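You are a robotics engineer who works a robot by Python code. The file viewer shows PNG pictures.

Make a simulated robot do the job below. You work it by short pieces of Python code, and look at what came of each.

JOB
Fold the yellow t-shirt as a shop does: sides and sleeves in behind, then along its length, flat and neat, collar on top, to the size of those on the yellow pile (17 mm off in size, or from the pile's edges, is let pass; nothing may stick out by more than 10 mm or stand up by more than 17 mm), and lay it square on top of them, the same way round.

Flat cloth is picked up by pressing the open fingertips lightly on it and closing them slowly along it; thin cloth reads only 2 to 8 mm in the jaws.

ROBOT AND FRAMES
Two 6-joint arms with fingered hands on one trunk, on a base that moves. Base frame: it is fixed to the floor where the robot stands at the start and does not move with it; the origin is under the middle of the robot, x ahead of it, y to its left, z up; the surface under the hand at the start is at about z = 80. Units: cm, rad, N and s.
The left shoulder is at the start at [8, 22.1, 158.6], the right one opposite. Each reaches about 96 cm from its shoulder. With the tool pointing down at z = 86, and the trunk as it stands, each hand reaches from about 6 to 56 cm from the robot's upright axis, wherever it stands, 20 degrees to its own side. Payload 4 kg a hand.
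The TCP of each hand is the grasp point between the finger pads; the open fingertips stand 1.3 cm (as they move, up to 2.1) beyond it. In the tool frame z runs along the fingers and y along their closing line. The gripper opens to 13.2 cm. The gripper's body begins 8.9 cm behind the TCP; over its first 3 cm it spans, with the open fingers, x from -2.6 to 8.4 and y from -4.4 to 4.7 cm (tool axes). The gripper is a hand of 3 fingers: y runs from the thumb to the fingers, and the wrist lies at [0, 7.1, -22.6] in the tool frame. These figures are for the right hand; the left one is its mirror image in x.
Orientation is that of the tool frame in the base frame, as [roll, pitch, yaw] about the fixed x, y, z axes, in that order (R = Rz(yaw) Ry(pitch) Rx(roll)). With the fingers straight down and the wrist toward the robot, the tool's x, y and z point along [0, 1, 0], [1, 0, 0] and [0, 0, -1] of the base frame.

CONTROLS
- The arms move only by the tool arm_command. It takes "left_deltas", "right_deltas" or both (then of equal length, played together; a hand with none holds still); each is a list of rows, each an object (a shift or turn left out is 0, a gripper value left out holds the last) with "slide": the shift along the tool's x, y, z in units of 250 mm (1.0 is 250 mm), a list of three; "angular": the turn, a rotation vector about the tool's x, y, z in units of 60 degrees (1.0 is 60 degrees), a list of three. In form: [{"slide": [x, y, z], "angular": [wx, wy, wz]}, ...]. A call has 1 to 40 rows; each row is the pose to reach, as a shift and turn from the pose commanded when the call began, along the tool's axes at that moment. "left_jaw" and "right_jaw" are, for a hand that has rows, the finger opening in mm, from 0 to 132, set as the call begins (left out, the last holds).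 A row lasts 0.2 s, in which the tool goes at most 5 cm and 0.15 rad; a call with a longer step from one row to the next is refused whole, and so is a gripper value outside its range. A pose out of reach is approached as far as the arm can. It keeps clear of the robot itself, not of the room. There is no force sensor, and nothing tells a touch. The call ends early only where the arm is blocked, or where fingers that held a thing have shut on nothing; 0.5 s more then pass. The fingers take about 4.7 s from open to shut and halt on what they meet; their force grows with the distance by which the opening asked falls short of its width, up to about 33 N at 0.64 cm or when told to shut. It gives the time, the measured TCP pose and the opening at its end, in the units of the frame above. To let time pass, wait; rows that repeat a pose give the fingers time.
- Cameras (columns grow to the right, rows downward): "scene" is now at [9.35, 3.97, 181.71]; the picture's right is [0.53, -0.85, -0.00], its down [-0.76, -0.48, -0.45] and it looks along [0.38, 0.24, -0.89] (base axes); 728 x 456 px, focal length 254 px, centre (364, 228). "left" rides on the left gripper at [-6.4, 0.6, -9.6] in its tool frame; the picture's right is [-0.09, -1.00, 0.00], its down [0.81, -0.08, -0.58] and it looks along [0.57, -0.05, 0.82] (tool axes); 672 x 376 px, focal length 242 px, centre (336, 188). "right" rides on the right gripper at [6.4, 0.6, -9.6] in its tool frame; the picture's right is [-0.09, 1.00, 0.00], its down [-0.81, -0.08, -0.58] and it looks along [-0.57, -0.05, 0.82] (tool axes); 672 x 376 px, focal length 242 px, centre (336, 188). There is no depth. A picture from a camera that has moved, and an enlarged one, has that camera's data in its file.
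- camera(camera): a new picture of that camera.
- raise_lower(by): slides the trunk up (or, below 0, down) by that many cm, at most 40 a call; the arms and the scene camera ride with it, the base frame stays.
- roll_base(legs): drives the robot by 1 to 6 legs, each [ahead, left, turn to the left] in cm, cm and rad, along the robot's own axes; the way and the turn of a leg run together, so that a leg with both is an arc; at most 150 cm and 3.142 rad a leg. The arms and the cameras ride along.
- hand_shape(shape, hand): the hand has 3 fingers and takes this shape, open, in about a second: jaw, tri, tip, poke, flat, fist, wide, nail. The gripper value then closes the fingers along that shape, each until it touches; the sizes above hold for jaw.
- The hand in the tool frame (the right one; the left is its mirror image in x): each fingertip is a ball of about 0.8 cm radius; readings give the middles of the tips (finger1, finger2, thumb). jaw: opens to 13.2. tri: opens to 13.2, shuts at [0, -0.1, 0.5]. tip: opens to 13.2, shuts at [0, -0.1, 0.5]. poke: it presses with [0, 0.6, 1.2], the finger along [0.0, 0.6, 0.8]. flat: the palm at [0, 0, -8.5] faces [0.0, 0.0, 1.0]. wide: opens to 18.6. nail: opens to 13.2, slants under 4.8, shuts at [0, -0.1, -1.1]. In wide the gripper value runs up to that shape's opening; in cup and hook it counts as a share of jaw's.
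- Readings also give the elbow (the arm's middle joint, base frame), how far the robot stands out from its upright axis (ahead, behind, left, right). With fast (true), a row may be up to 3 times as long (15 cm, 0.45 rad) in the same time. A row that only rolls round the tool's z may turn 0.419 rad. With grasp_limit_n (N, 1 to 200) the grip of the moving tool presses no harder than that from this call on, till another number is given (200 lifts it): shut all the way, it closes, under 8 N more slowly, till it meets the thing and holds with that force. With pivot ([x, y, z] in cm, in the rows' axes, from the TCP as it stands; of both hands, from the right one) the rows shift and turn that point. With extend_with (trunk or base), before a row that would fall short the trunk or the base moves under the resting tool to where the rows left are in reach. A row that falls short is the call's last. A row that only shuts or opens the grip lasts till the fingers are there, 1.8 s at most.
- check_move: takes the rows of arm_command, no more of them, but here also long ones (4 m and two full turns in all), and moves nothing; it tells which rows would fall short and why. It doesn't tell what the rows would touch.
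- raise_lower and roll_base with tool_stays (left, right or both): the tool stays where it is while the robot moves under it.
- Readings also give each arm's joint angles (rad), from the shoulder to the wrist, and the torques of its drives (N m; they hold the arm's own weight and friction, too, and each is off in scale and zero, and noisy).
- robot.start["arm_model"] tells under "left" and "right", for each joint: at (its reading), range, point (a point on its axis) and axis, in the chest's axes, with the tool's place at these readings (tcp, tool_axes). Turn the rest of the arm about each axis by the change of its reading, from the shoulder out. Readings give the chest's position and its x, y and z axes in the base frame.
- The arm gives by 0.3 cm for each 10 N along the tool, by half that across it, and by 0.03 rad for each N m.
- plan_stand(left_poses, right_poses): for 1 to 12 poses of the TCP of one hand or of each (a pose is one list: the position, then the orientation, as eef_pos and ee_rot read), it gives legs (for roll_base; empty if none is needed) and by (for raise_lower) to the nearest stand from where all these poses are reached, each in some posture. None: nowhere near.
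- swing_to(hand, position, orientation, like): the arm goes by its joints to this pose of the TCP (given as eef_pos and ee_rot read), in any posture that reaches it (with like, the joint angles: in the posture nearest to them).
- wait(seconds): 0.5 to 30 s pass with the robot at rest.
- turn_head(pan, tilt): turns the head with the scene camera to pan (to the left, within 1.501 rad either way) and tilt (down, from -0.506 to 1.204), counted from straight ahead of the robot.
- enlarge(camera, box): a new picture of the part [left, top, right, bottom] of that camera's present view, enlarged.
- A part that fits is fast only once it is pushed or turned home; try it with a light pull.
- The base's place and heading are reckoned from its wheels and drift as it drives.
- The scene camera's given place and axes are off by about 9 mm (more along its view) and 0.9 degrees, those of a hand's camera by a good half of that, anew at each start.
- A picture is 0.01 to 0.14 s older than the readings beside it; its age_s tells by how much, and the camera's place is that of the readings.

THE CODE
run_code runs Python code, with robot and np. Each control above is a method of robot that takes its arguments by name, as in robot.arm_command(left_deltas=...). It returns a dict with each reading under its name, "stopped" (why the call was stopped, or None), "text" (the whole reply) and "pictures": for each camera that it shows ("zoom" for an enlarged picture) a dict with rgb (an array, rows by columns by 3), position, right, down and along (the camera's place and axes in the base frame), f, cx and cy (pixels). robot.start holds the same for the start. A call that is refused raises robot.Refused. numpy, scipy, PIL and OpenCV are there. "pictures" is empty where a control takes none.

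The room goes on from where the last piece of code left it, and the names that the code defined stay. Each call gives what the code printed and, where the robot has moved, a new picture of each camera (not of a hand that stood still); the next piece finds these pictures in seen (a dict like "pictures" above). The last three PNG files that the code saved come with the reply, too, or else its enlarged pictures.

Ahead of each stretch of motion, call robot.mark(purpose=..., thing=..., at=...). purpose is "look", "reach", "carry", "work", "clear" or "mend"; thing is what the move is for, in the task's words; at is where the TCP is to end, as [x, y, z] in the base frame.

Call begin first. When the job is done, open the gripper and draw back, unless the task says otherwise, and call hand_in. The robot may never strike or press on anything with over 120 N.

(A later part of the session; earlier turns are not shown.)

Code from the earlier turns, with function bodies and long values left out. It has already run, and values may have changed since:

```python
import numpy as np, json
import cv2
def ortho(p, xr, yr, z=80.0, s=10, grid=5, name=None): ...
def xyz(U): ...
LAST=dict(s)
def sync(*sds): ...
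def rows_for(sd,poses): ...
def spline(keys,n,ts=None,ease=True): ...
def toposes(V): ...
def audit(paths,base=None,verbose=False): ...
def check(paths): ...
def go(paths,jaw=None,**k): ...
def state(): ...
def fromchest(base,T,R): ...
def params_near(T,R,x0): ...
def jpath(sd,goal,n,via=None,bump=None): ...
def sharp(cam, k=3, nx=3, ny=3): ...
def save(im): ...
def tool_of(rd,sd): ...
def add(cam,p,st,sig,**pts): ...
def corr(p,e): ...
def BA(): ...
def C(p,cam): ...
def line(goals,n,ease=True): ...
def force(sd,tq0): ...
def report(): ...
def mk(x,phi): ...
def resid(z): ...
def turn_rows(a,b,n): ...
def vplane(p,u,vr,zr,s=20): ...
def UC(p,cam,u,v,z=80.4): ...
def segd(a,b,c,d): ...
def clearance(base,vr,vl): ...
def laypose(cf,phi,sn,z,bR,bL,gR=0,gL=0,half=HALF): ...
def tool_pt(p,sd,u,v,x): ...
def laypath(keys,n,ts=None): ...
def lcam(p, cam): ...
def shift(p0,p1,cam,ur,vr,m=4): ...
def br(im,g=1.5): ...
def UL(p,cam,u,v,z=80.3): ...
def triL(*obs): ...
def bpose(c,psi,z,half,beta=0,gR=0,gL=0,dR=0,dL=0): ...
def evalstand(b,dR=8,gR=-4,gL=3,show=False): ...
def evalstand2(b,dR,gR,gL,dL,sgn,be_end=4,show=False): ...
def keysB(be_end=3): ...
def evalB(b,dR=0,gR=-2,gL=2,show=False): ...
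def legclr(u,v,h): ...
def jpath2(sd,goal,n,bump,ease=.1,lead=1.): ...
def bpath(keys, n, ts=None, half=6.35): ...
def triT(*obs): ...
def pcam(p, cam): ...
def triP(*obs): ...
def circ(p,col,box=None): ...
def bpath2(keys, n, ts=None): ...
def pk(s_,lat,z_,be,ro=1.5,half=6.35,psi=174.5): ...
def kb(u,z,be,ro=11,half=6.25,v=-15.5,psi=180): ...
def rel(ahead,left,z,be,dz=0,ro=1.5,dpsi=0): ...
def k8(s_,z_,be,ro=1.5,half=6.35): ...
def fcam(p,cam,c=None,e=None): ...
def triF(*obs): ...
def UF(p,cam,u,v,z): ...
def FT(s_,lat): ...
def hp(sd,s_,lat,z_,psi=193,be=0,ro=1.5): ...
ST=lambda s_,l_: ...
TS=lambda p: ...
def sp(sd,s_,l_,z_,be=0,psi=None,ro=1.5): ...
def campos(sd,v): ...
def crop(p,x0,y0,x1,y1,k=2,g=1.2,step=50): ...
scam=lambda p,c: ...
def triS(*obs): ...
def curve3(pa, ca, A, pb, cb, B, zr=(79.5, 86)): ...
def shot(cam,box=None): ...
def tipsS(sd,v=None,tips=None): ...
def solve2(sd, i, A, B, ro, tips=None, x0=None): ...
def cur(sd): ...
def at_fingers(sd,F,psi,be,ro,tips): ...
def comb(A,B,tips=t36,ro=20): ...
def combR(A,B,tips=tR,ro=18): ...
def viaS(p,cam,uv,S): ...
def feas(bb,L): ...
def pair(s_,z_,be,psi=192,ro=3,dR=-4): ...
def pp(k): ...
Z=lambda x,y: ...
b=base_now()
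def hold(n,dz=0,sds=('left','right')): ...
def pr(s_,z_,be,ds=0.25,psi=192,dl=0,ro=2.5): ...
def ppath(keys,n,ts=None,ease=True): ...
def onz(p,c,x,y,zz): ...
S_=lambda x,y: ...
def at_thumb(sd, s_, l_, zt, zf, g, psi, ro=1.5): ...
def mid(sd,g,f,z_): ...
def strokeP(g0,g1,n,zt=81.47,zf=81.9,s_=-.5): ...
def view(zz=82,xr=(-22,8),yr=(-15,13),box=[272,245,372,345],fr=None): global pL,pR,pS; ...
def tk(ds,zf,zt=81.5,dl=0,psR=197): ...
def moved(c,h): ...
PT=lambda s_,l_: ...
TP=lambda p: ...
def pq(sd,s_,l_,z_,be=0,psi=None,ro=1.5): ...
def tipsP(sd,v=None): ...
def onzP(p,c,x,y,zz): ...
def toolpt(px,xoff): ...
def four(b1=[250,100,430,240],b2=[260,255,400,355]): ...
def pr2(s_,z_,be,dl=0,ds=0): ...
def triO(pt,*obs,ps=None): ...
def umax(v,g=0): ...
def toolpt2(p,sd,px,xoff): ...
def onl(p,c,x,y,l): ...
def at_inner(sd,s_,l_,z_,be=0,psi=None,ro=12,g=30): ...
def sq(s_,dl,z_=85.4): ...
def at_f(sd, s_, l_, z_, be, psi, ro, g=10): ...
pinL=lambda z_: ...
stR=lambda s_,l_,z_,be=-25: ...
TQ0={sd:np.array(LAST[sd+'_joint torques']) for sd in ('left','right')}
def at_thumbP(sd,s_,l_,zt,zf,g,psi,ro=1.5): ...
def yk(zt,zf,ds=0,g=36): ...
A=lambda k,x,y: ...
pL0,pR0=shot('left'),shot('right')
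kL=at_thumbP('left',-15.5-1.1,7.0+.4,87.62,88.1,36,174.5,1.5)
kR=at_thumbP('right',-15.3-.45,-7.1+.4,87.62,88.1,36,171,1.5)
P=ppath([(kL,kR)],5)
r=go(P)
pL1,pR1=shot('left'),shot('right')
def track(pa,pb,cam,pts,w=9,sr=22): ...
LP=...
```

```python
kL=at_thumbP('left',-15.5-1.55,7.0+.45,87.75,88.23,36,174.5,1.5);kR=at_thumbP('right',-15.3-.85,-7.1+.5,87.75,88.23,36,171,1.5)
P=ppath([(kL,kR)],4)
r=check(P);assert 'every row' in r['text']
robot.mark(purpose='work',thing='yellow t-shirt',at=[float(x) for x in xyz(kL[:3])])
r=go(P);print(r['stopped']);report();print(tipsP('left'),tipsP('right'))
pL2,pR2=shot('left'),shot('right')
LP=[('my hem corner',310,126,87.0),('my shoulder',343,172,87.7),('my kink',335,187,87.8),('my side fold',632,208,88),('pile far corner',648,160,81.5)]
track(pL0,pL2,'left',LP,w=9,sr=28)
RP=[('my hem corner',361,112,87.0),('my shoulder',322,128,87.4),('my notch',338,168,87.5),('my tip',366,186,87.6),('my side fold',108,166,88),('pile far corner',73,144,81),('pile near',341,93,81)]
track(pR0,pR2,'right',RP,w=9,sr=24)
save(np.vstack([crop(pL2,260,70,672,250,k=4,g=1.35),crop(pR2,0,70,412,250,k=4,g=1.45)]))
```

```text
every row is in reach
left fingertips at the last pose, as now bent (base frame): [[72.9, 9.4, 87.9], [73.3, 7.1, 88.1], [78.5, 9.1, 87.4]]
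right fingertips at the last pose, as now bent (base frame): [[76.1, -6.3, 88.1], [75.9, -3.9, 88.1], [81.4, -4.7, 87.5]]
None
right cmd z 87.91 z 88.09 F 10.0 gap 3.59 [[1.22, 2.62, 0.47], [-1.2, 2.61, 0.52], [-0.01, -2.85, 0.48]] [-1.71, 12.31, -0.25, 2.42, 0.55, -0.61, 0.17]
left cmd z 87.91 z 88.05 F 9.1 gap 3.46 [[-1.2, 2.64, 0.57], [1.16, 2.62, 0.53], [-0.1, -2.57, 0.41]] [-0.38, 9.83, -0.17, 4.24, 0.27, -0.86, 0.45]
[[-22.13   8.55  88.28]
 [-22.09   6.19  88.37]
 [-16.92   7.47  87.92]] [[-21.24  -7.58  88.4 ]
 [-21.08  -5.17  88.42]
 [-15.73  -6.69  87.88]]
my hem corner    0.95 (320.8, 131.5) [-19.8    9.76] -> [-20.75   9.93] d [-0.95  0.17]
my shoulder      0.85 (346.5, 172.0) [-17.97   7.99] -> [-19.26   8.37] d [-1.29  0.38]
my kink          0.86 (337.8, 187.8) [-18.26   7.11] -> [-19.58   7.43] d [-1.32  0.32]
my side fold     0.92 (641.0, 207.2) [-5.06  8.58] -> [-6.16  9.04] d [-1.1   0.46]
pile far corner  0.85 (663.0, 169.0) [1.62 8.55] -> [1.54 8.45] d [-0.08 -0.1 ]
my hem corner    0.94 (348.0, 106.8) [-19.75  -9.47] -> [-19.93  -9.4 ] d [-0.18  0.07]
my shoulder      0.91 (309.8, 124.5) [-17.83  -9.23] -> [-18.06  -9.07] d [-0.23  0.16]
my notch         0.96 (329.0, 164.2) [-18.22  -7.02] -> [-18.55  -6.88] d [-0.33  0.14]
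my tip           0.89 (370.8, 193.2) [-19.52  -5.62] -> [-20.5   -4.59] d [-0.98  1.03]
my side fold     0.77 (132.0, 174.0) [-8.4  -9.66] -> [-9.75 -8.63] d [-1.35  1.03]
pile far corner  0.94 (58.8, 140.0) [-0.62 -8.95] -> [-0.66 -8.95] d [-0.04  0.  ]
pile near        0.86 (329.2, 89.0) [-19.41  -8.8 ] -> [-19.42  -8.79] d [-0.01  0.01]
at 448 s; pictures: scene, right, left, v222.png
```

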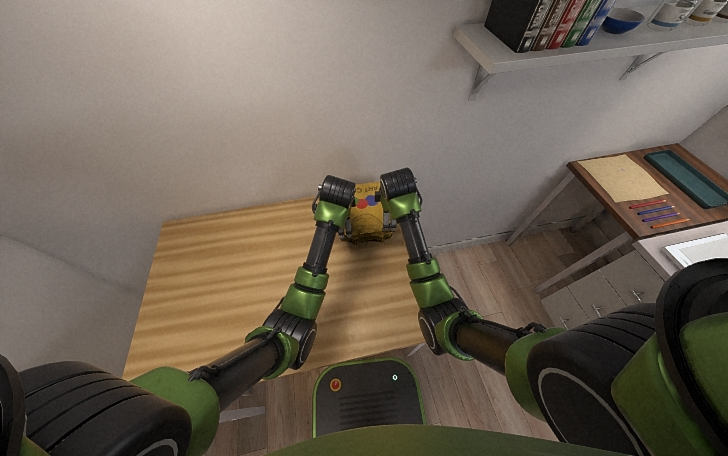

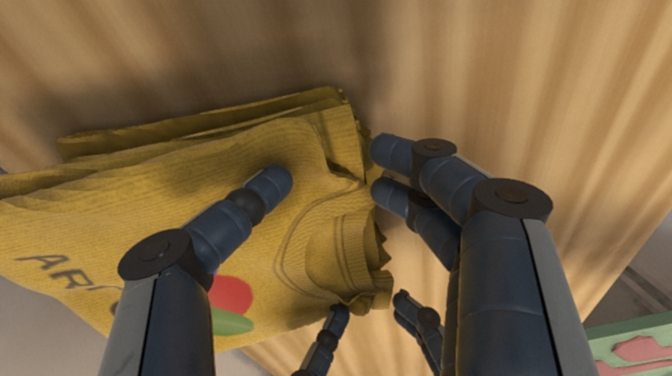

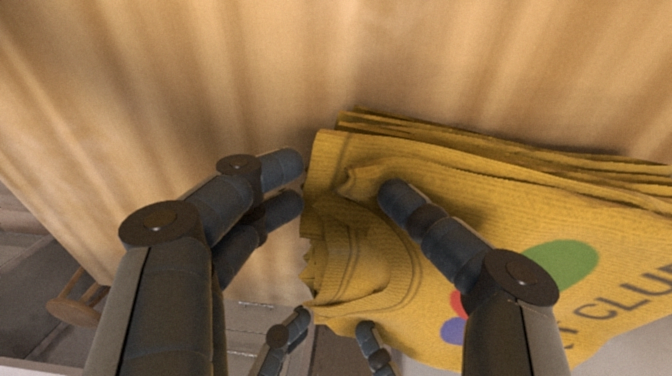

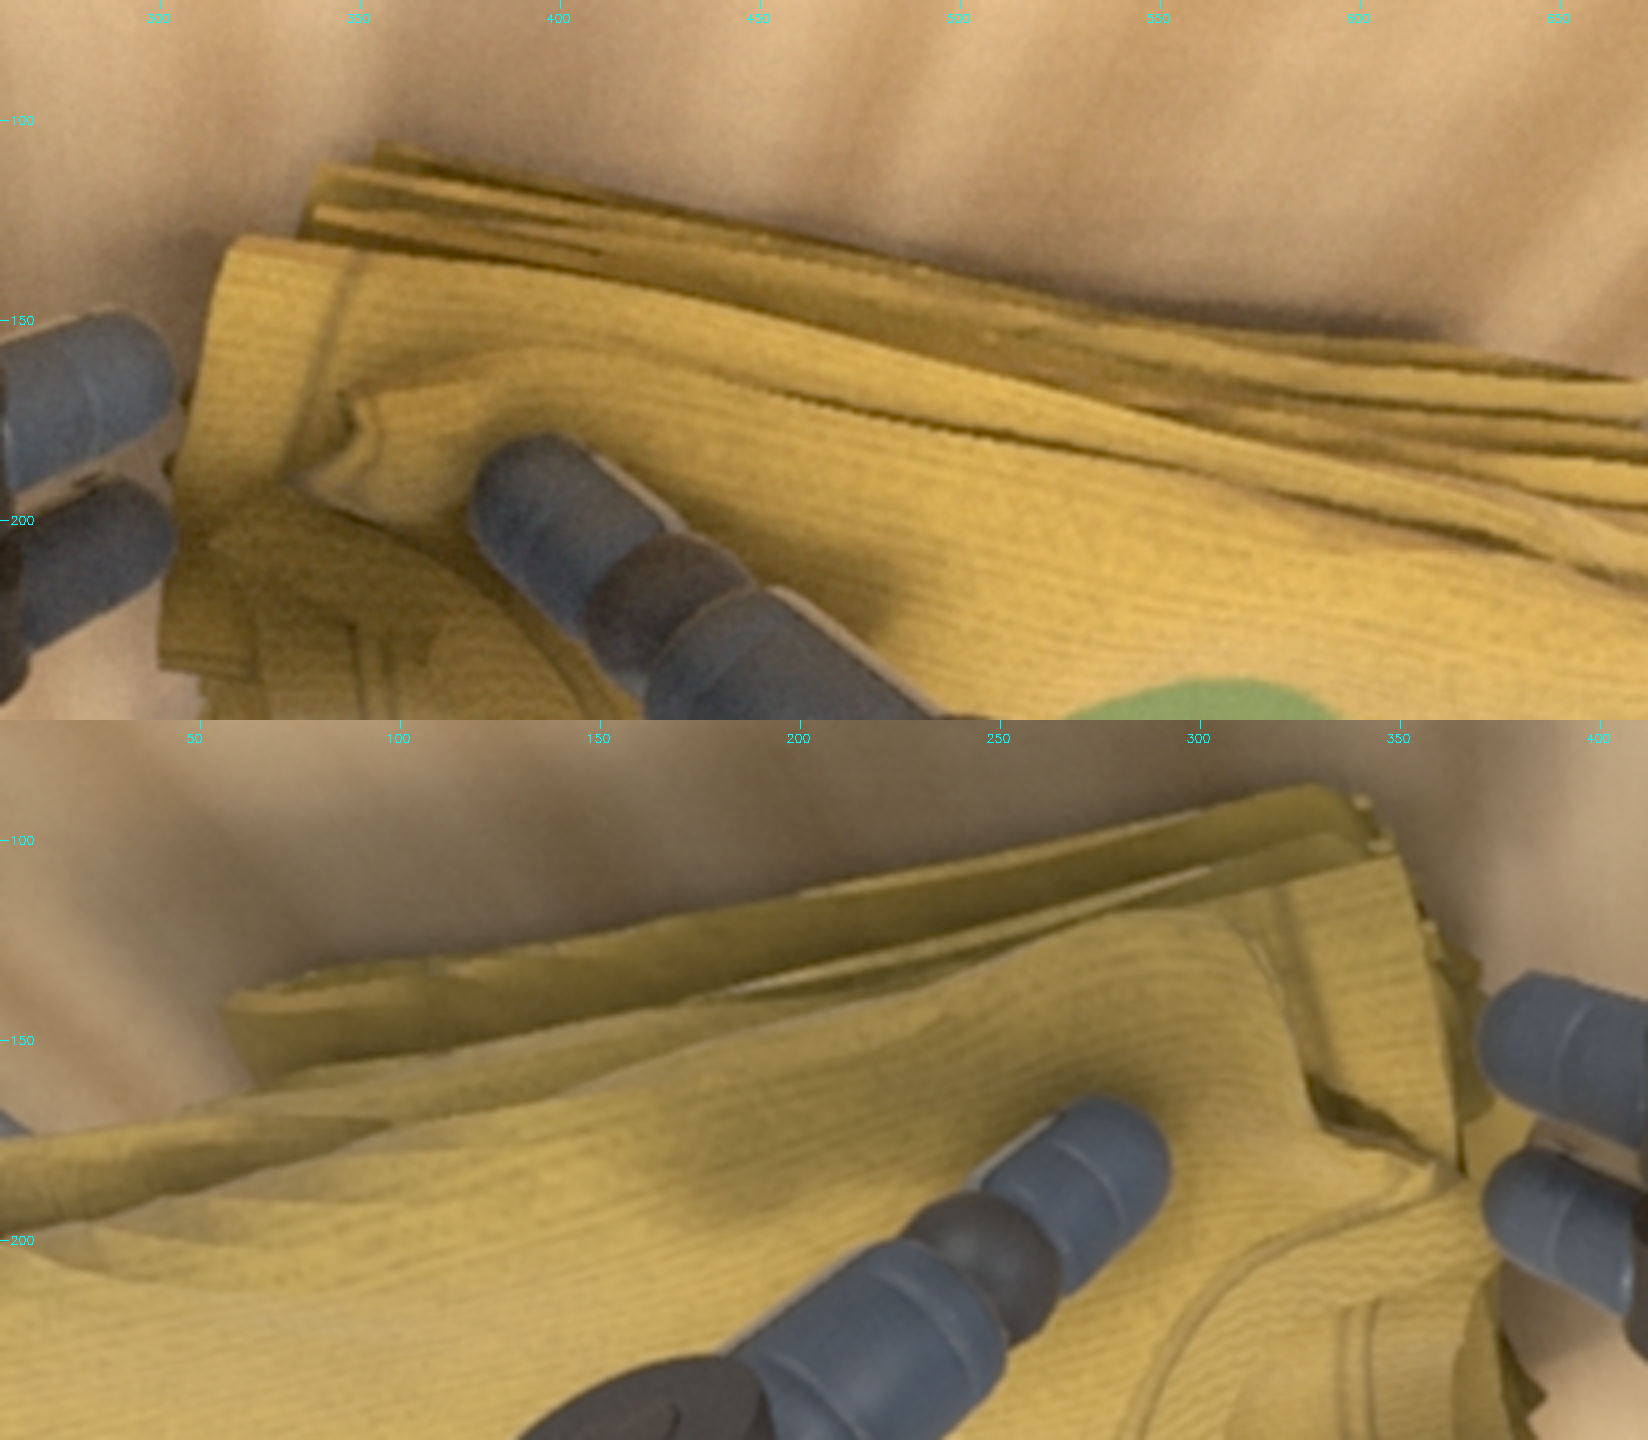

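```python
a=shot('left',[285,115,455,290]);c=shot('right',[290,255,410,345]);d=shot('scene',[335,172,405,250])
print(a['rgb'].shape,c['rgb'].shape,d['rgb'].shape)
f=lambda q,h=800:cv2.resize(br(q['rgb'],1.5),(int(q['rgb'].shape[1]*h/q['rgb'].shape[0]),h),interpolation=cv2.INTER_CUBIC)
save(np.hstack([f(a),f(c)]));save(f(d,1000))
```

```text
(376, 672, 3) (376, 672, 3) (456, 728, 3)
at 448 s; pictures: v224.png
```

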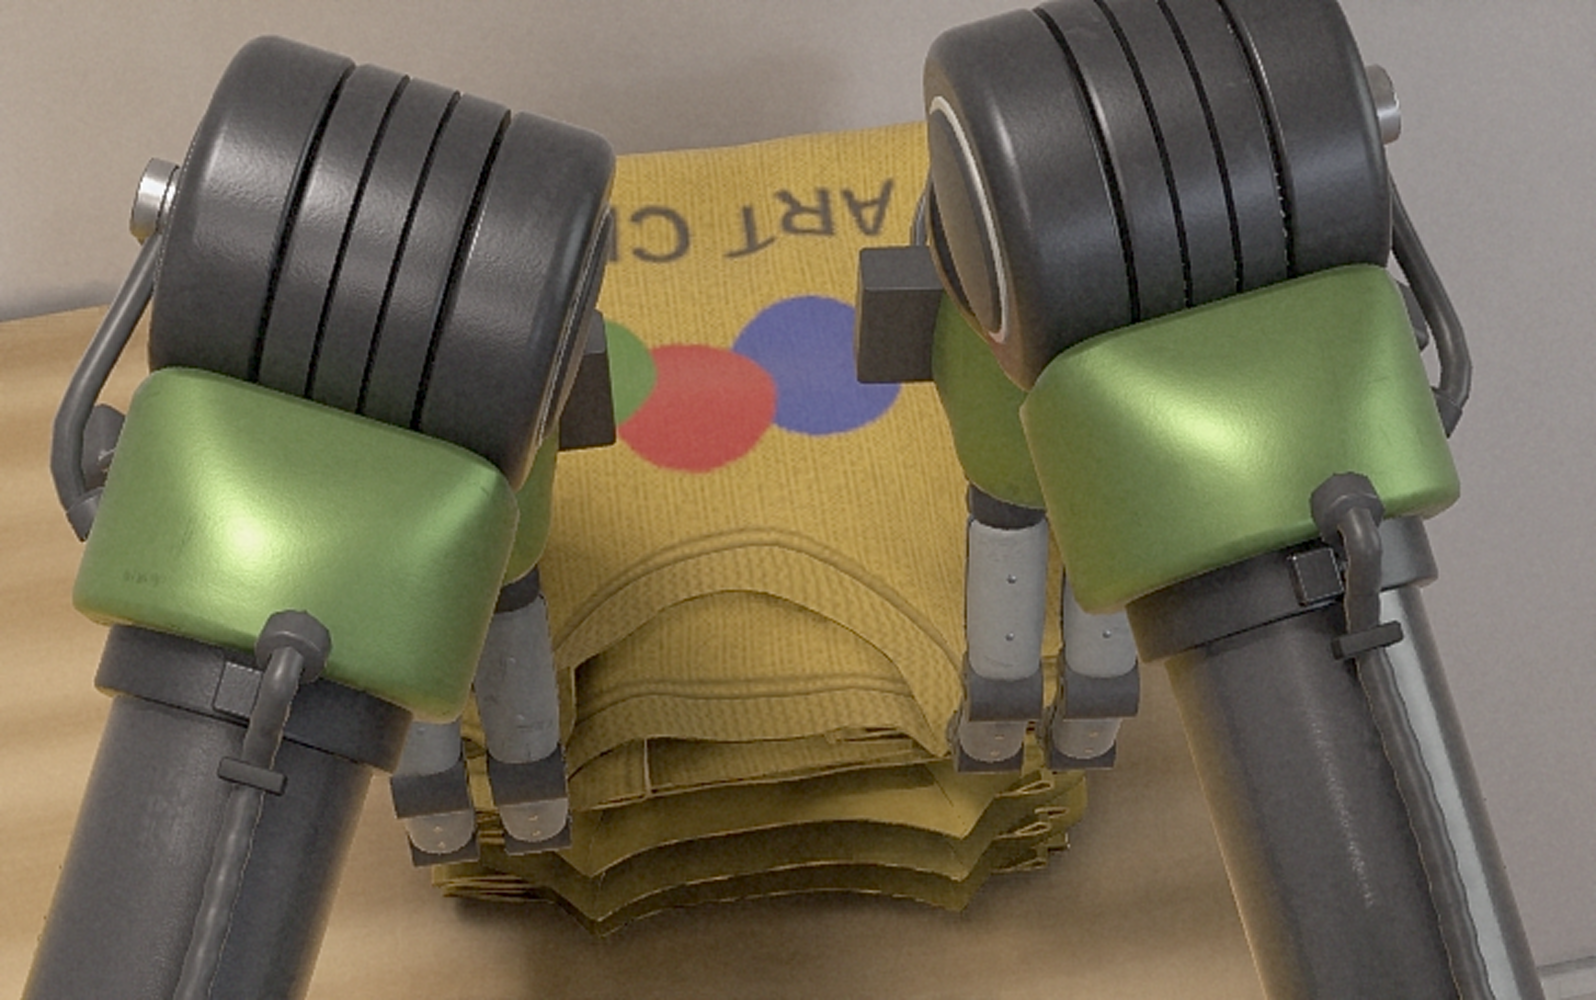

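```python
save(np.vstack([crop(a,0,0,672,376,k=2,g=1.6),crop(c,0,0,672,376,k=2,g=1.6)]))
```

```text
at 448 s; pictures: v225.png
```

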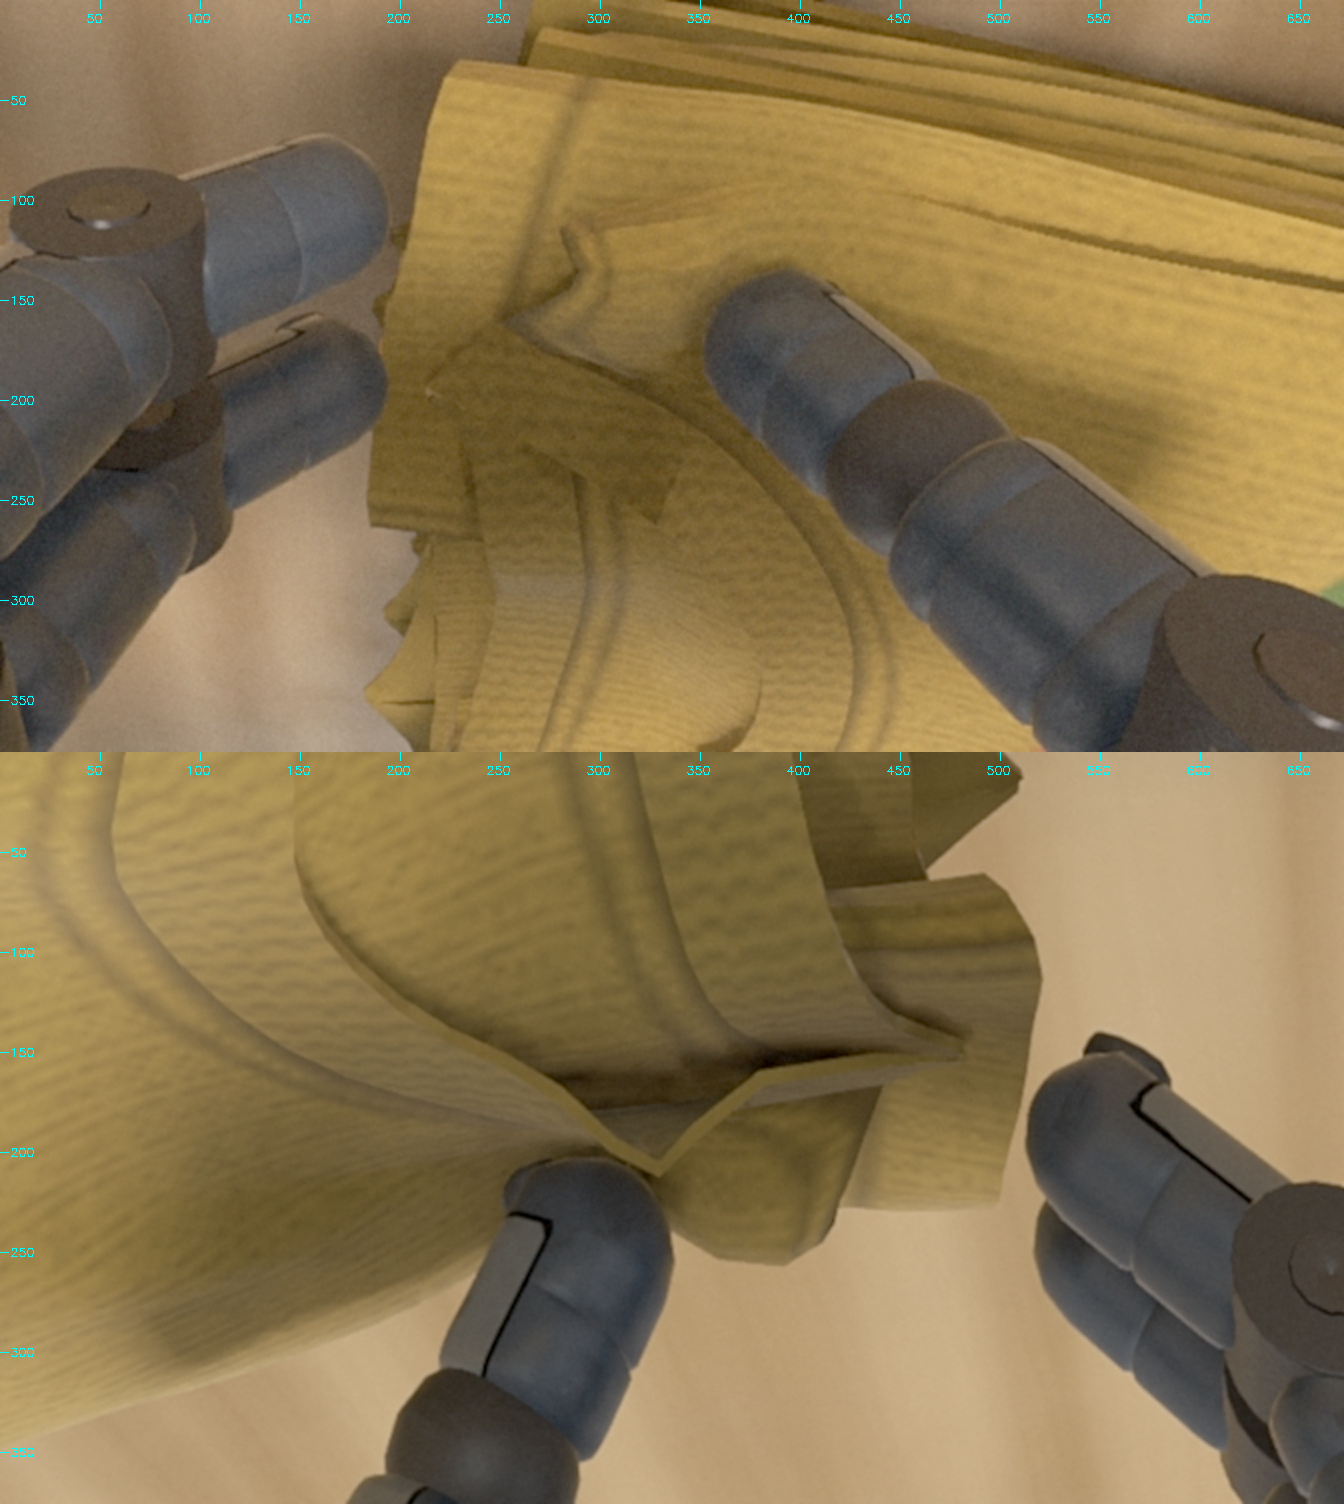

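```python
pinR=lambda z_,s_=-3.0,l_=1.0,psi=171: at_f('right',s_,l_,z_,-3,psi,4)
stL=lambda s_,l_,z_,be=-25,psi=174: at_f('left',s_,l_,z_,be,psi,7)
for l_ in (0,1,2,3.2):
    print(l_,umax(pinR(87.6,l_=l_),12),umax(pinR(90,l_=l_),36));print(feas(b,[(stL(-12.5,5.5,88.15),pinR(87.6,l_=l_)),(stL(-20,8.3,88.15),pinR(87.6,l_=l_))]))
```

```text
0 97.39703537491096 98.18610317335178
['13|R0.22,0.0|L0.43,0.0', '17|R0.22,0.0|L0.43,0.0']
1 97.49288112743118 98.281948925872
['12|R0.24,0.0|L0.43,0.0', '16|R0.24,0.0|L0.43,0.0']
2 97.58872687995141 98.37779467839223
['12|R0.26,0.0|L0.43,0.0', '16|R0.26,0.0|L0.43,0.0']
3.2 97.70374178297567 98.4928095814165
['11|R0.28,0.0|L0.43,0.0', '15|R0.28,0.0|L0.43,0.0']
at 448 s; pictures: none, as the robot has not moved
```

```python
c0=(cur('left'),cur('right'))
up=lambda v,dz: v+np.array([0,0,dz,0,0,0])
k1=(up(c0[0],1.6),up(c0[1],1.6))
k2=(at_f('left',-16.5,6.3,91.8,-15,174,5,36),at_f('right',-13.0,-5.5,92,-3,171,3,36))
P=ppath([k1,k2],7,ts=[0,.35,1]);audit(P);r=check(P);assert 'every row' in r['text']
print(feas(b,[k2]))
robot.mark(purpose='reach',thing='yellow t-shirt',at=[float(x) for x in xyz(k2[0][:3])])
r=go(P);print(r['stopped'],tipsP('left'),tipsP('right'))
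TQ0={sd:np.array(LAST[sd+'_joint torques']) for sd in ('left','right')} if isinstance(TQ0['left'],np.ndarray) else {sd:LAST[sd+'_joint torques'] for sd in ('left','right')}
view(zz=87.8,xr=(-28,6),yr=(-14,14),box=[325,165,415,255],fr=pcam)
```

```text
left n 7 step 2.15 cm 0.132 rad min marg 0.26 at 2 over 0.0 dq 0.12 end [-0.44  0.27  1.81 -0.32 -1.17 -2.69]
right n 7 step 3.01 cm 0.058 rad min marg 0.10 at 3 over 0.0 dq 0.07 end [-0.2   0.41  1.66 -0.13 -1.33 -2.9 ]
every row is in reach
left fingertips at the last pose, as now bent (base frame): [[78.9, 9.1, 91.4], [79.1, 6.8, 91.7], [83.9, 8.7, 93.0]]
right fingertips at the last pose, as now bent (base frame): [[84.3, -4.3, 91.8], [84.1, -1.9, 92.0], [89.5, -2.7, 92.3]]
['14|R0.11,0.0|L0.31,0.0']
None [[-16.48   7.41  91.48]
 [-16.54   5.06  91.71]
 [-11.41   6.19  93.09]] [[-13.11  -6.72  91.88]
 [-12.97  -4.31  91.96]
 [ -7.77  -5.86  92.31]]
at 450 s; pictures: scene, right, left, v226.png
```

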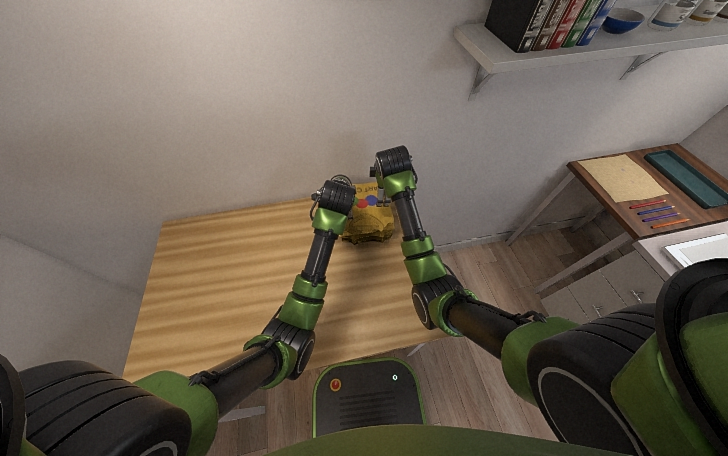

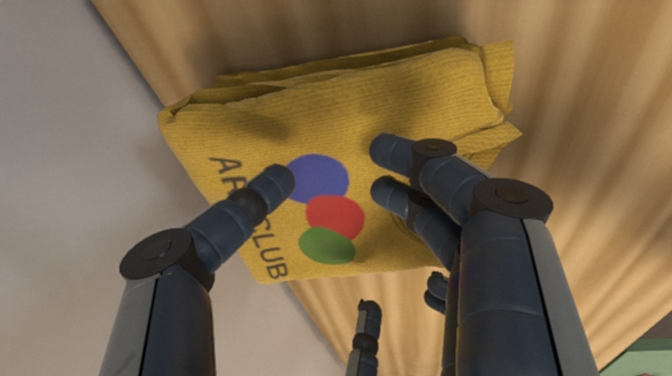

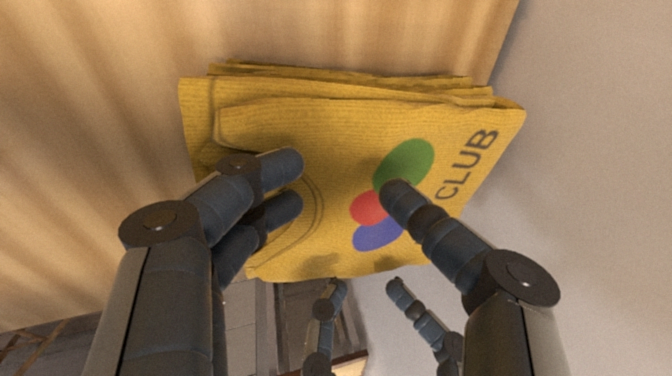

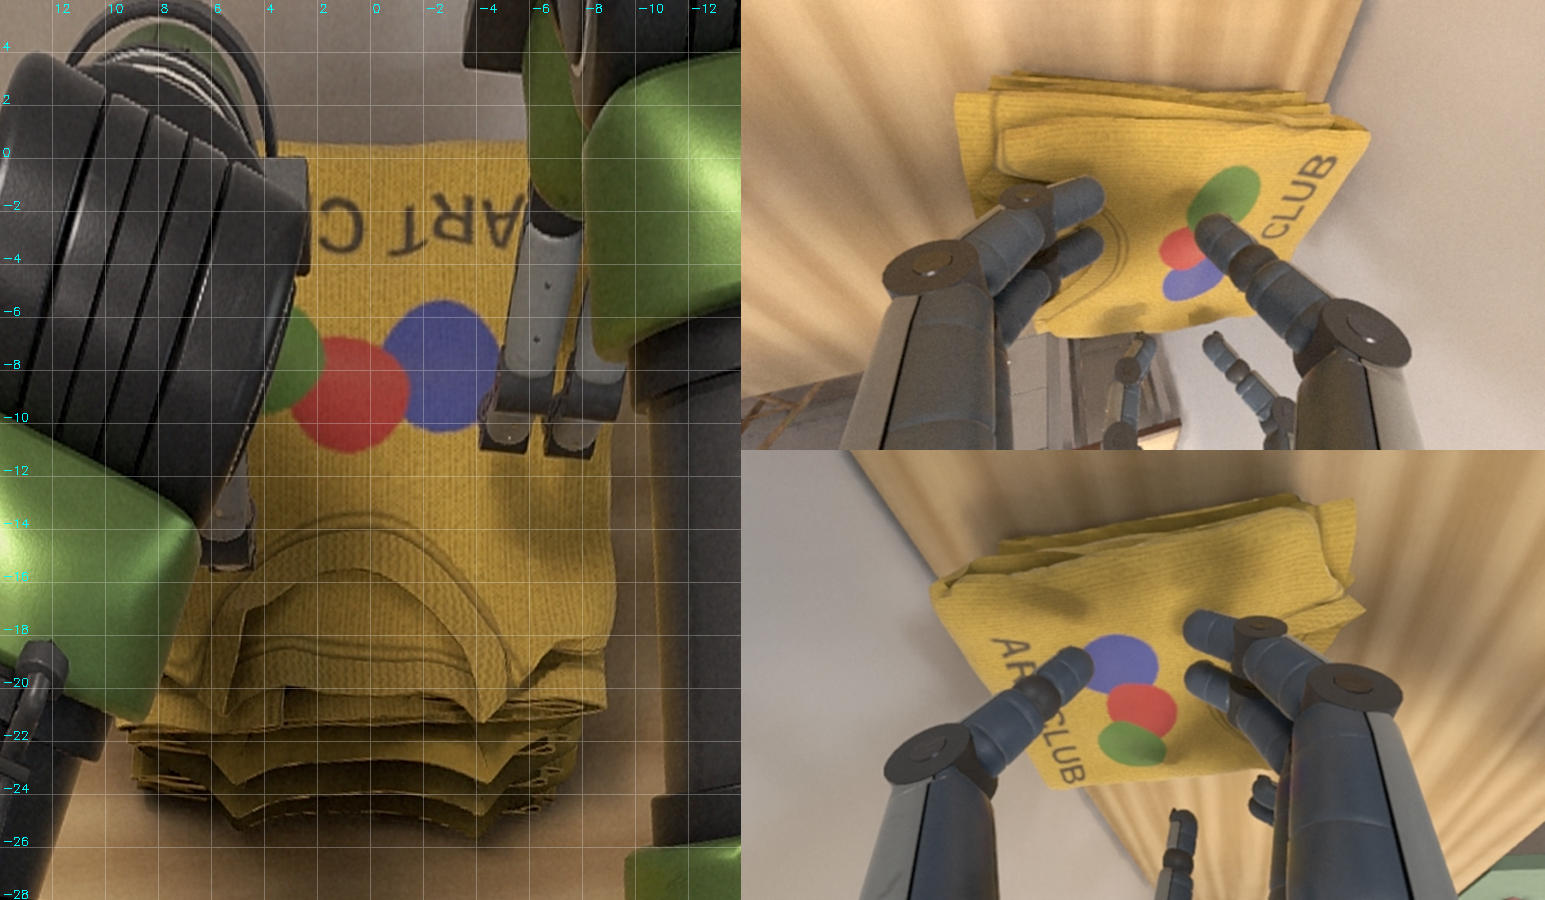

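```python
A1=shot('left',[165,45,365,160]);A2=shot('left',[365,50,545,165]);B1=shot('right',[145,55,335,165]);B2=shot('right',[345,25,545,165])
save(np.vstack([np.hstack([crop(q,0,0,672,376,k=1.3,g=1.4) for q in pr]) for pr in ((A1,A2),(B1,B2))]))
```

```text
at 450 s; pictures: v227.png
```

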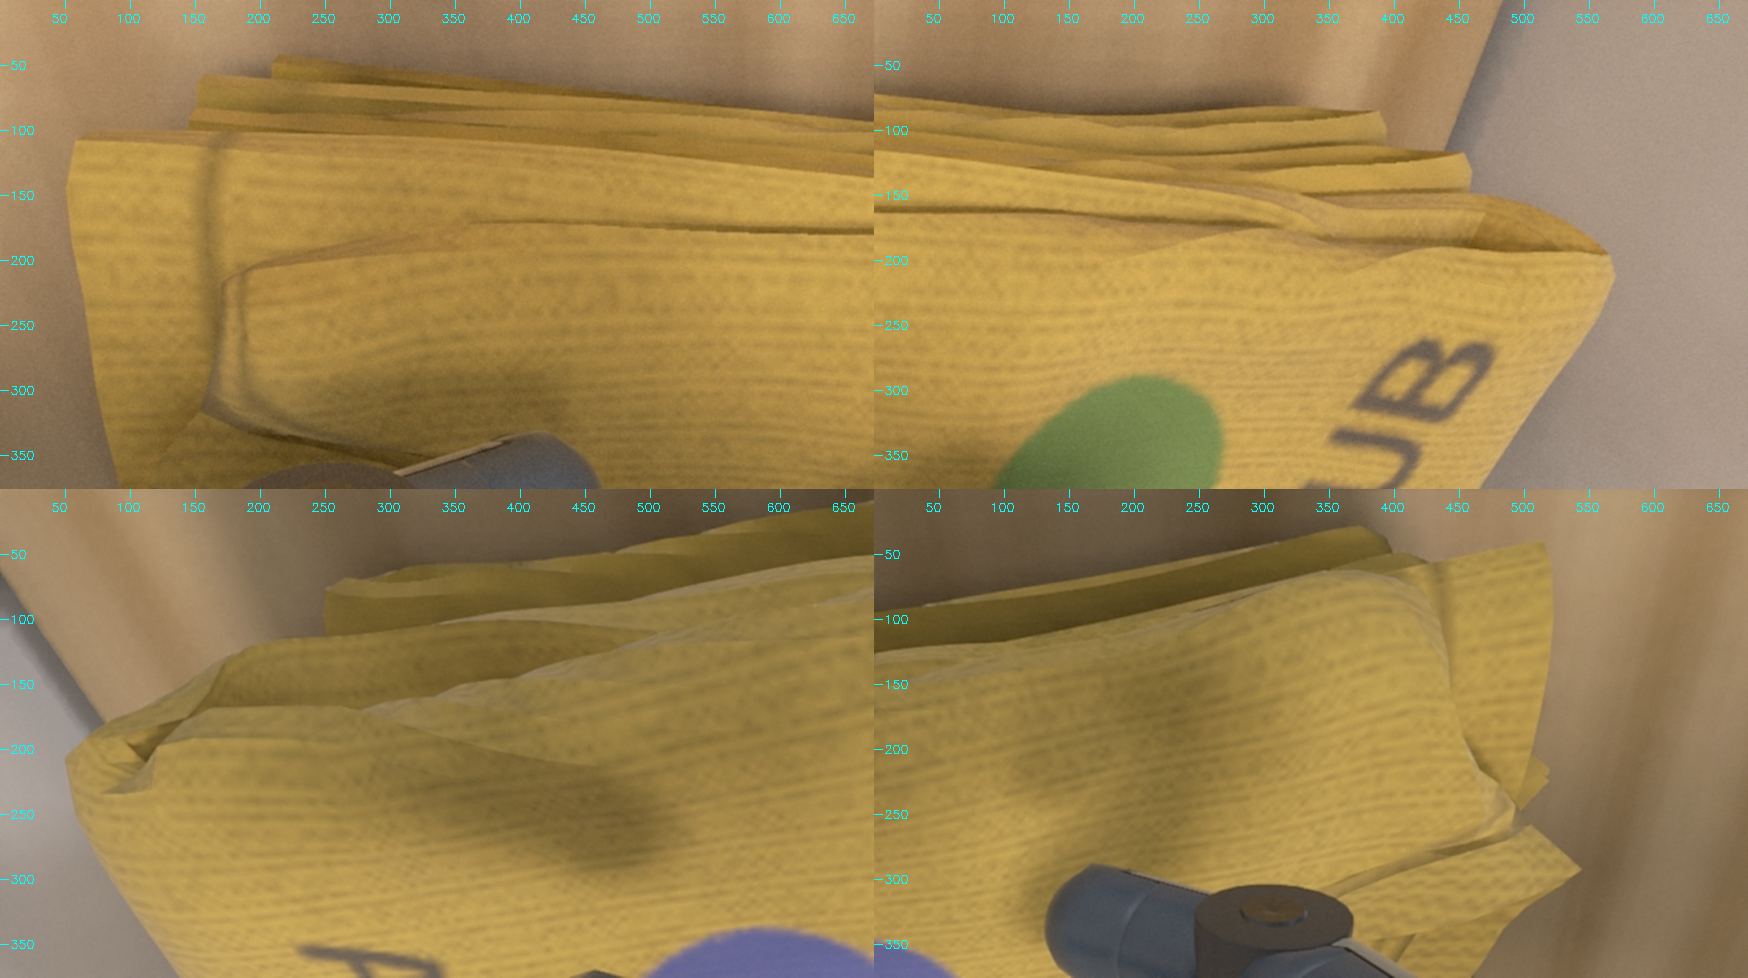

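```python
def blob(p,col):
    im=p['rgb'].astype(float);r_,g_,b_=im[...,0],im[...,1],im[...,2]
    m={'g':(g_>r_*1.05)&(g_>b_*1.3),'r':(r_>g_*1.9)&(r_>b_*1.9)&(r_>90),'b':(b_>r_*1.15)&(b_>g_*1.2)&(b_>90)}[col]
    return m
A3=shot('left',[400,100,540,290]);B3=shot('right',[150,95,330,295])
save(np.vstack([crop(A3,0,0,672,376,k=2.2,g=1.3),crop(B3,0,0,672,376,k=2.2,g=1.3)]))
```

```text
at 450 s; pictures: v228.png
```

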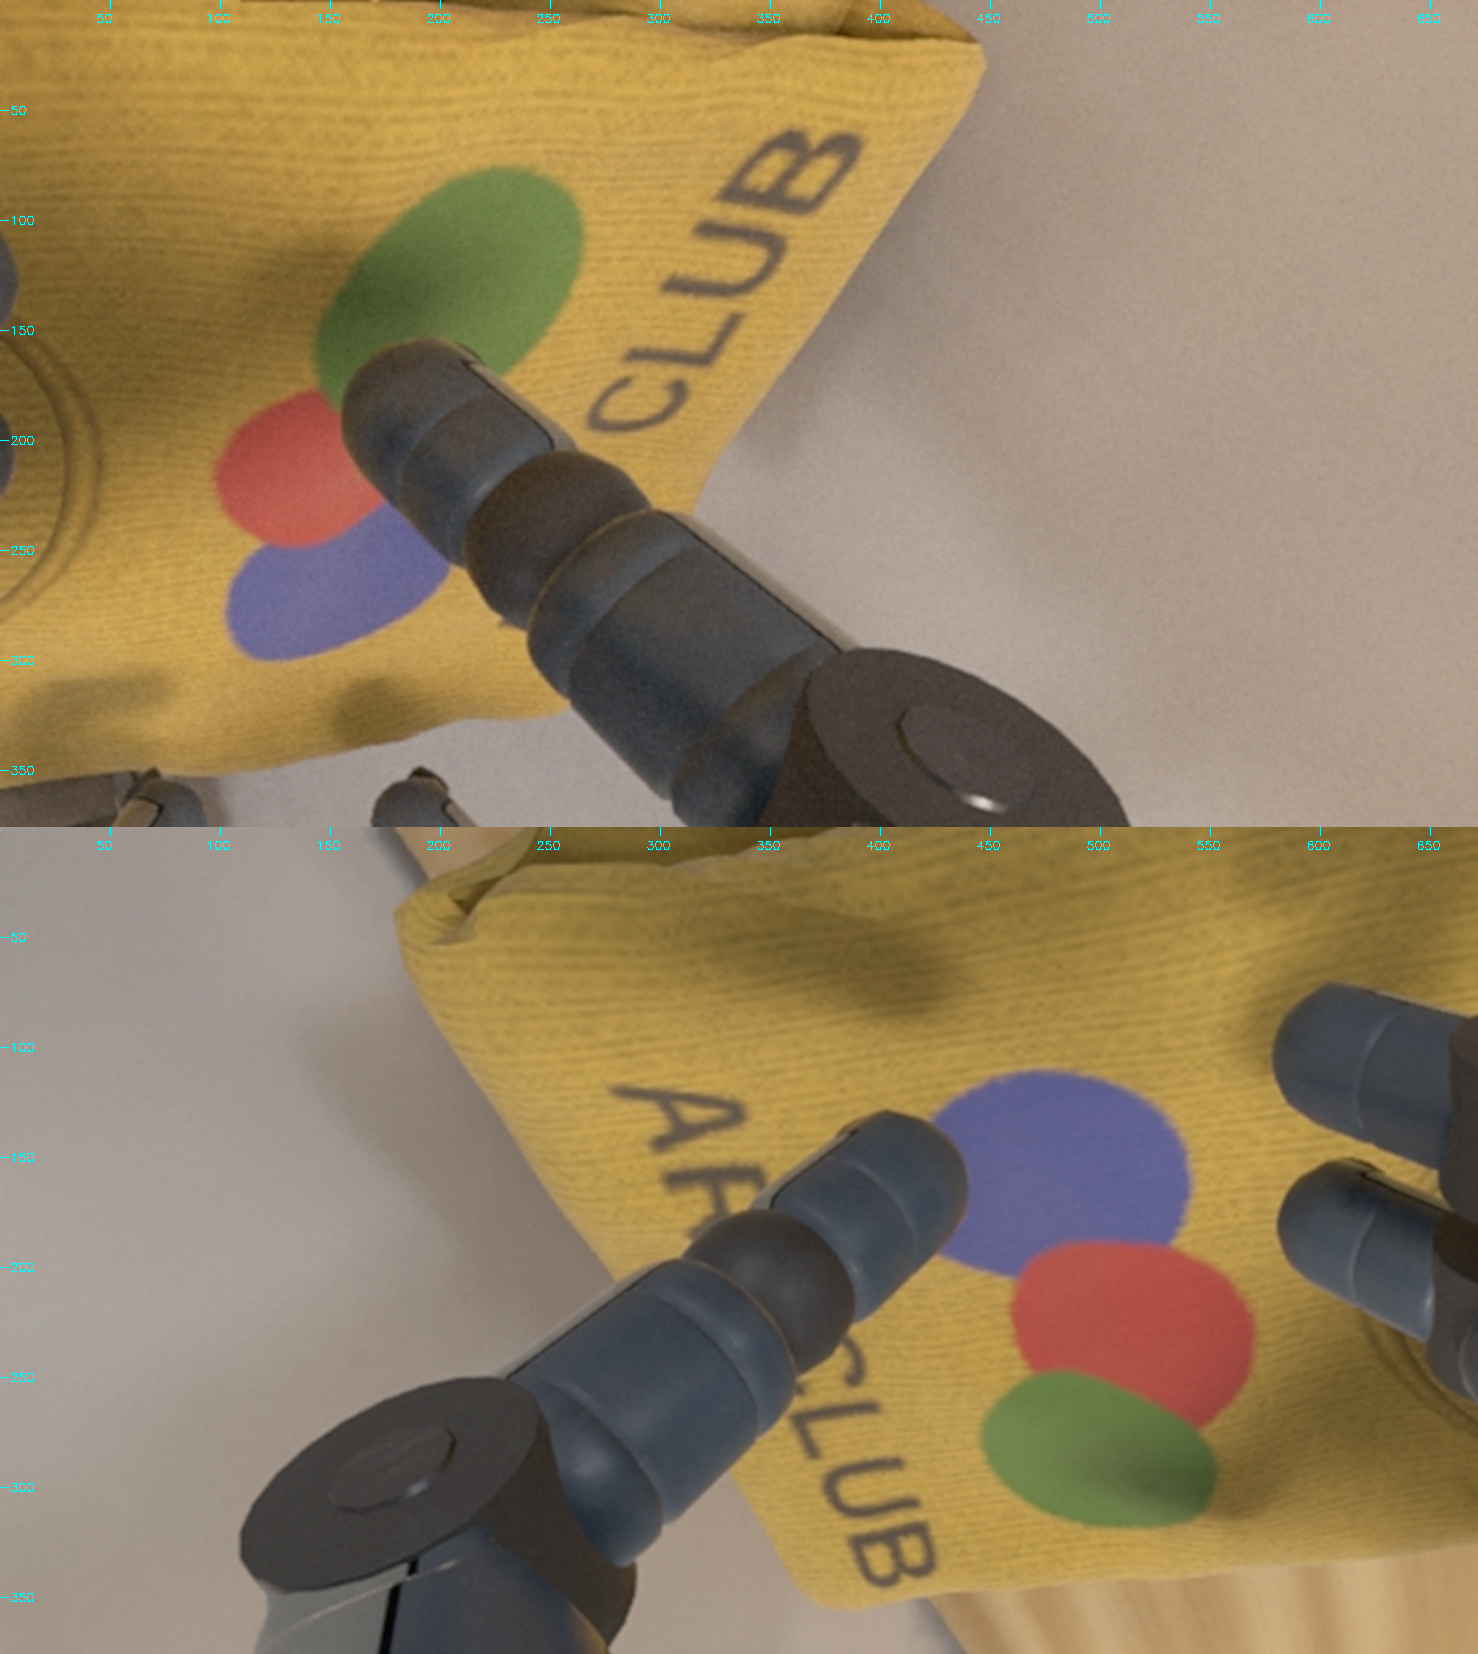

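```python
T3=lambda a_,b_: (lambda o:(o[0].round(2),o[1]))(triP((A3,'left',*a_),(B3,'right',*b_)))
for n,a_,b_ in [('B top-left (near)',(327,89),(423,328)),('B stem bottom',(365,95),(385,331)),('L corner',(316,163),(363,273)),('L top',(287,158),(396,262)),('U top1',(302,129),(405,284)),('U top2',(317,104),(416,310)),('red/green near',(146,177),(544,272)),('red/blue near',(123,247),(533,190)),('fold left corner',(447,22),(372,352))]:
    print(n,T3(a_,b_))
print('left side')
for n,q,x,y,z in [('hem corner',A1,60,105,86.8),('shoulder corner',A1,172,215,87.5),('top side s-16',A1,380,171,87.5),('top side',A1,660,179,87.7),('lower side',A1,380,108,86.8),('lower side',A1,660,135,86.8),('pile top hem corner',A1,148,85,85.0),('pile2 corner',A1,155,58,82.8),('pile1 corner',A1,212,44,80.5),('fold lower',A2,470,152,86.8),('fold tip',A2,567,197,88.2),('top side mid',A2,300,177,88.0),('lower side mid',A2,250,150,86.9),('pile far',A2,456,118,84.5),('pile far',A2,388,88,82.0)]:
    print(n,onzP(q,'left',x,y,z))
print('right side')
for n,q,x,y,z in [('hem corner',B2,516,42,86.8),('shoulder corner',B2,412,72,87.3),('tip',B2,543,292,87.4),('lower side',B2,100,118,86.8),('fold lower',B1,190,118,86.8),('fold lower mid',B1,400,93,86.8),('fold tip',B1,51,210,87.8),('top side',B1,150,168,88.0),('top side',B1,420,148,88)]:
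    print(n,onzP(q,'right',x,y,z))
```

```text
B top-left (near) (array([-3.92,  6.41, 88.92]), 0.03)
B stem bottom (array([-2.15,  6.14, 89.08]), 0.11)
L corner (array([-2.12,  2.55, 88.49]), 0.05)
L top (array([-3.43,  2.62, 88.02]), 0.1)
U top1 (array([-3.42,  4.12, 88.08]), 0.08)
U top2 (array([-3.68,  5.54, 88.52]), 0.03)
red/green near (array([-10.21,   3.03,  88.84]), 0.13)
red/blue near (array([-10.26,  -1.25,  88.41]), 0.17)
fold left corner (array([-0.24,  8.74, 88.74]), 0.09)
left side
hem corner [-21.01   9.85  86.8 ]
shoulder corner [-19.67   8.41  87.5 ]
top side s-16 [-16.37   9.13  87.5 ]
top side [-11.51   9.08  87.7 ]
lower side [-16.28   9.92  86.8 ]
lower side [-11.28   9.56  86.8 ]
pile top hem corner [-20.07   9.68  85.  ]
pile2 corner [-20.26   9.58  82.8 ]
pile1 corner [-19.46   9.35  80.5 ]
fold lower [-1.06  9.01 86.8 ]
fold tip [ 0.57  8.56 88.2 ]
top side mid [-6.19  8.93 88.  ]
lower side mid [-6.69  9.06 86.9 ]
pile far [ 0.58  9.03 84.5 ]
pile far [ 0.54  9.02 82.  ]
right side
hem corner [-20.23  -9.36  86.8 ]
shoulder corner [-18.18  -9.24  87.3 ]
tip [-21.87  -4.17  87.4 ]
lower side [-12.17  -9.2   86.8 ]
fold lower [-2.41 -9.49 86.8 ]
fold lower mid [-6.33 -9.34 86.8 ]
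fold tip [ 0.31 -8.56 87.8 ]
top side [-2.07 -9.05 88.  ]
top side [-6.83 -8.71 88.  ]
at 450 s; pictures: none, as the robot has not moved
```

```python
AL=shot('left',[230,60,540,290]);BR=shot('right',[150,45,520,295]);SS=shot('scene',[340,175,405,245])
cams=[pcam(AL,'left'),pcam(BR,'right'),pcam(SS,'scene')]
xr,yr,s_=(-23,2),(-11,11),24
zs=np.arange(86.6,90.6,.1)
def feat(im):
    g=im.astype(np.float32);g=np.log(g+8)
    return cv2.GaussianBlur(g,(0,0),2.0)-cv2.GaussianBlur(g,(0,0),10)
def ncc(a_,b_,sg=16):
    G=lambda x:cv2.GaussianBlur(x,(0,0),sg)
    return G((a_*b_).sum(-1))/np.sqrt(G((a_*a_).sum(-1))*G((b_*b_).sum(-1))+1e-9)
SC=[]
for z_ in zs:
    F=[feat(ortho(c_,xr,yr,z=z_,s=s_,grid=0)) for c_ in cams]
    SC.append([ncc(F[0],F[1]),ncc(F[0],F[2]),ncc(F[1],F[2])])
SC=np.array(SC)
for k,nm in enumerate(('L-R','L-S','R-S')):
    print(nm);print('   s  '+' '.join('%5d'%l for l in range(8,-9,-2)))
    for ss in range(-1,-21,-2):
        row=[]
        for l in range(8,-9,-2):
            v=SC[:,k,int((xr[1]-ss)*s_),int((yr[1]-l)*s_)];row.append('%5.1f'%zs[v.argmax()] if v.max()>.6 else '    .')
        print('%4d  '%ss+' '.join(row))
save(np.hstack([br(ortho(c_,xr,yr,z=88.3,s=s_,grid=2),1.25) for c_ in cams]))
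```

```text
L-R
   s      8     6     4     2     0    -2    -4    -6    -8
  -1      .     .     .     .     .     .     .     .     .
  -3      .     .     .     .     .     .     .     .     .
  -5      .     .     .     .     .     .     .     .     .
  -7      .  88.2  90.2     .     .     .     .  88.6     .
  -9      .     .     .     .     .  88.4  88.6  88.6     .
 -11      .  88.9     .  88.7  88.2  88.5  88.5     .     .
 -13      .     .     .     .     .     .     .     .     .
 -15      .     .     .     .     .     .     .     .     .
 -17      .     .     .     .     .     .     .     .  87.6
 -19      .     .     .     .     .     .     .     .     .
L-S
   s      8     6     4     2     0    -2    -4    -6    -8
  -1      .     .     .     .     .     .     .     .     .
  -3      .     .     .     .     .     .     .     .     .
  -5      .     .     .     .     .     .     .     .     .
  -7      .     .     .     .     .     .  88.7     .     .
  -9      .     .     .     .     .  88.5     .     .     .
 -11      .     .     .  88.7  88.3  88.4     .     .     .
 -13      .     .     .  87.9  88.0  88.4     .     .     .
 -15      .     .     .     .     .  88.2  88.1  88.2  88.1
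 -17      .     .     .     .     .     .  88.0     .     .
 -19      .     .     .     .     .     .     .     .     .
R-S
   s      8     6     4     2     0    -2    -4    -6    -8
  -1      .     .     .     .     .     .  88.2     .     .
  -3      .     .     .  88.1     .     .  88.2     .     .
  -5      .     .     .     .     .     .     .     .     .
  -7      .     .     .  88.2  88.0     .     .     .     .
  -9      .     .     .  88.5  88.2  88.2     .     .     .
 -11      .     .     .  88.7  88.5  88.4     .     .     .
 -13      .     .     .     .     .     .     .     .     .
 -15      .     .     .     .     .     .     .     .     .
 -17      .     .     .     .     .     .     .     .     .
 -19      .     .     .     .     .     .     .     .     .
at 450 s; pictures: v229.png
```

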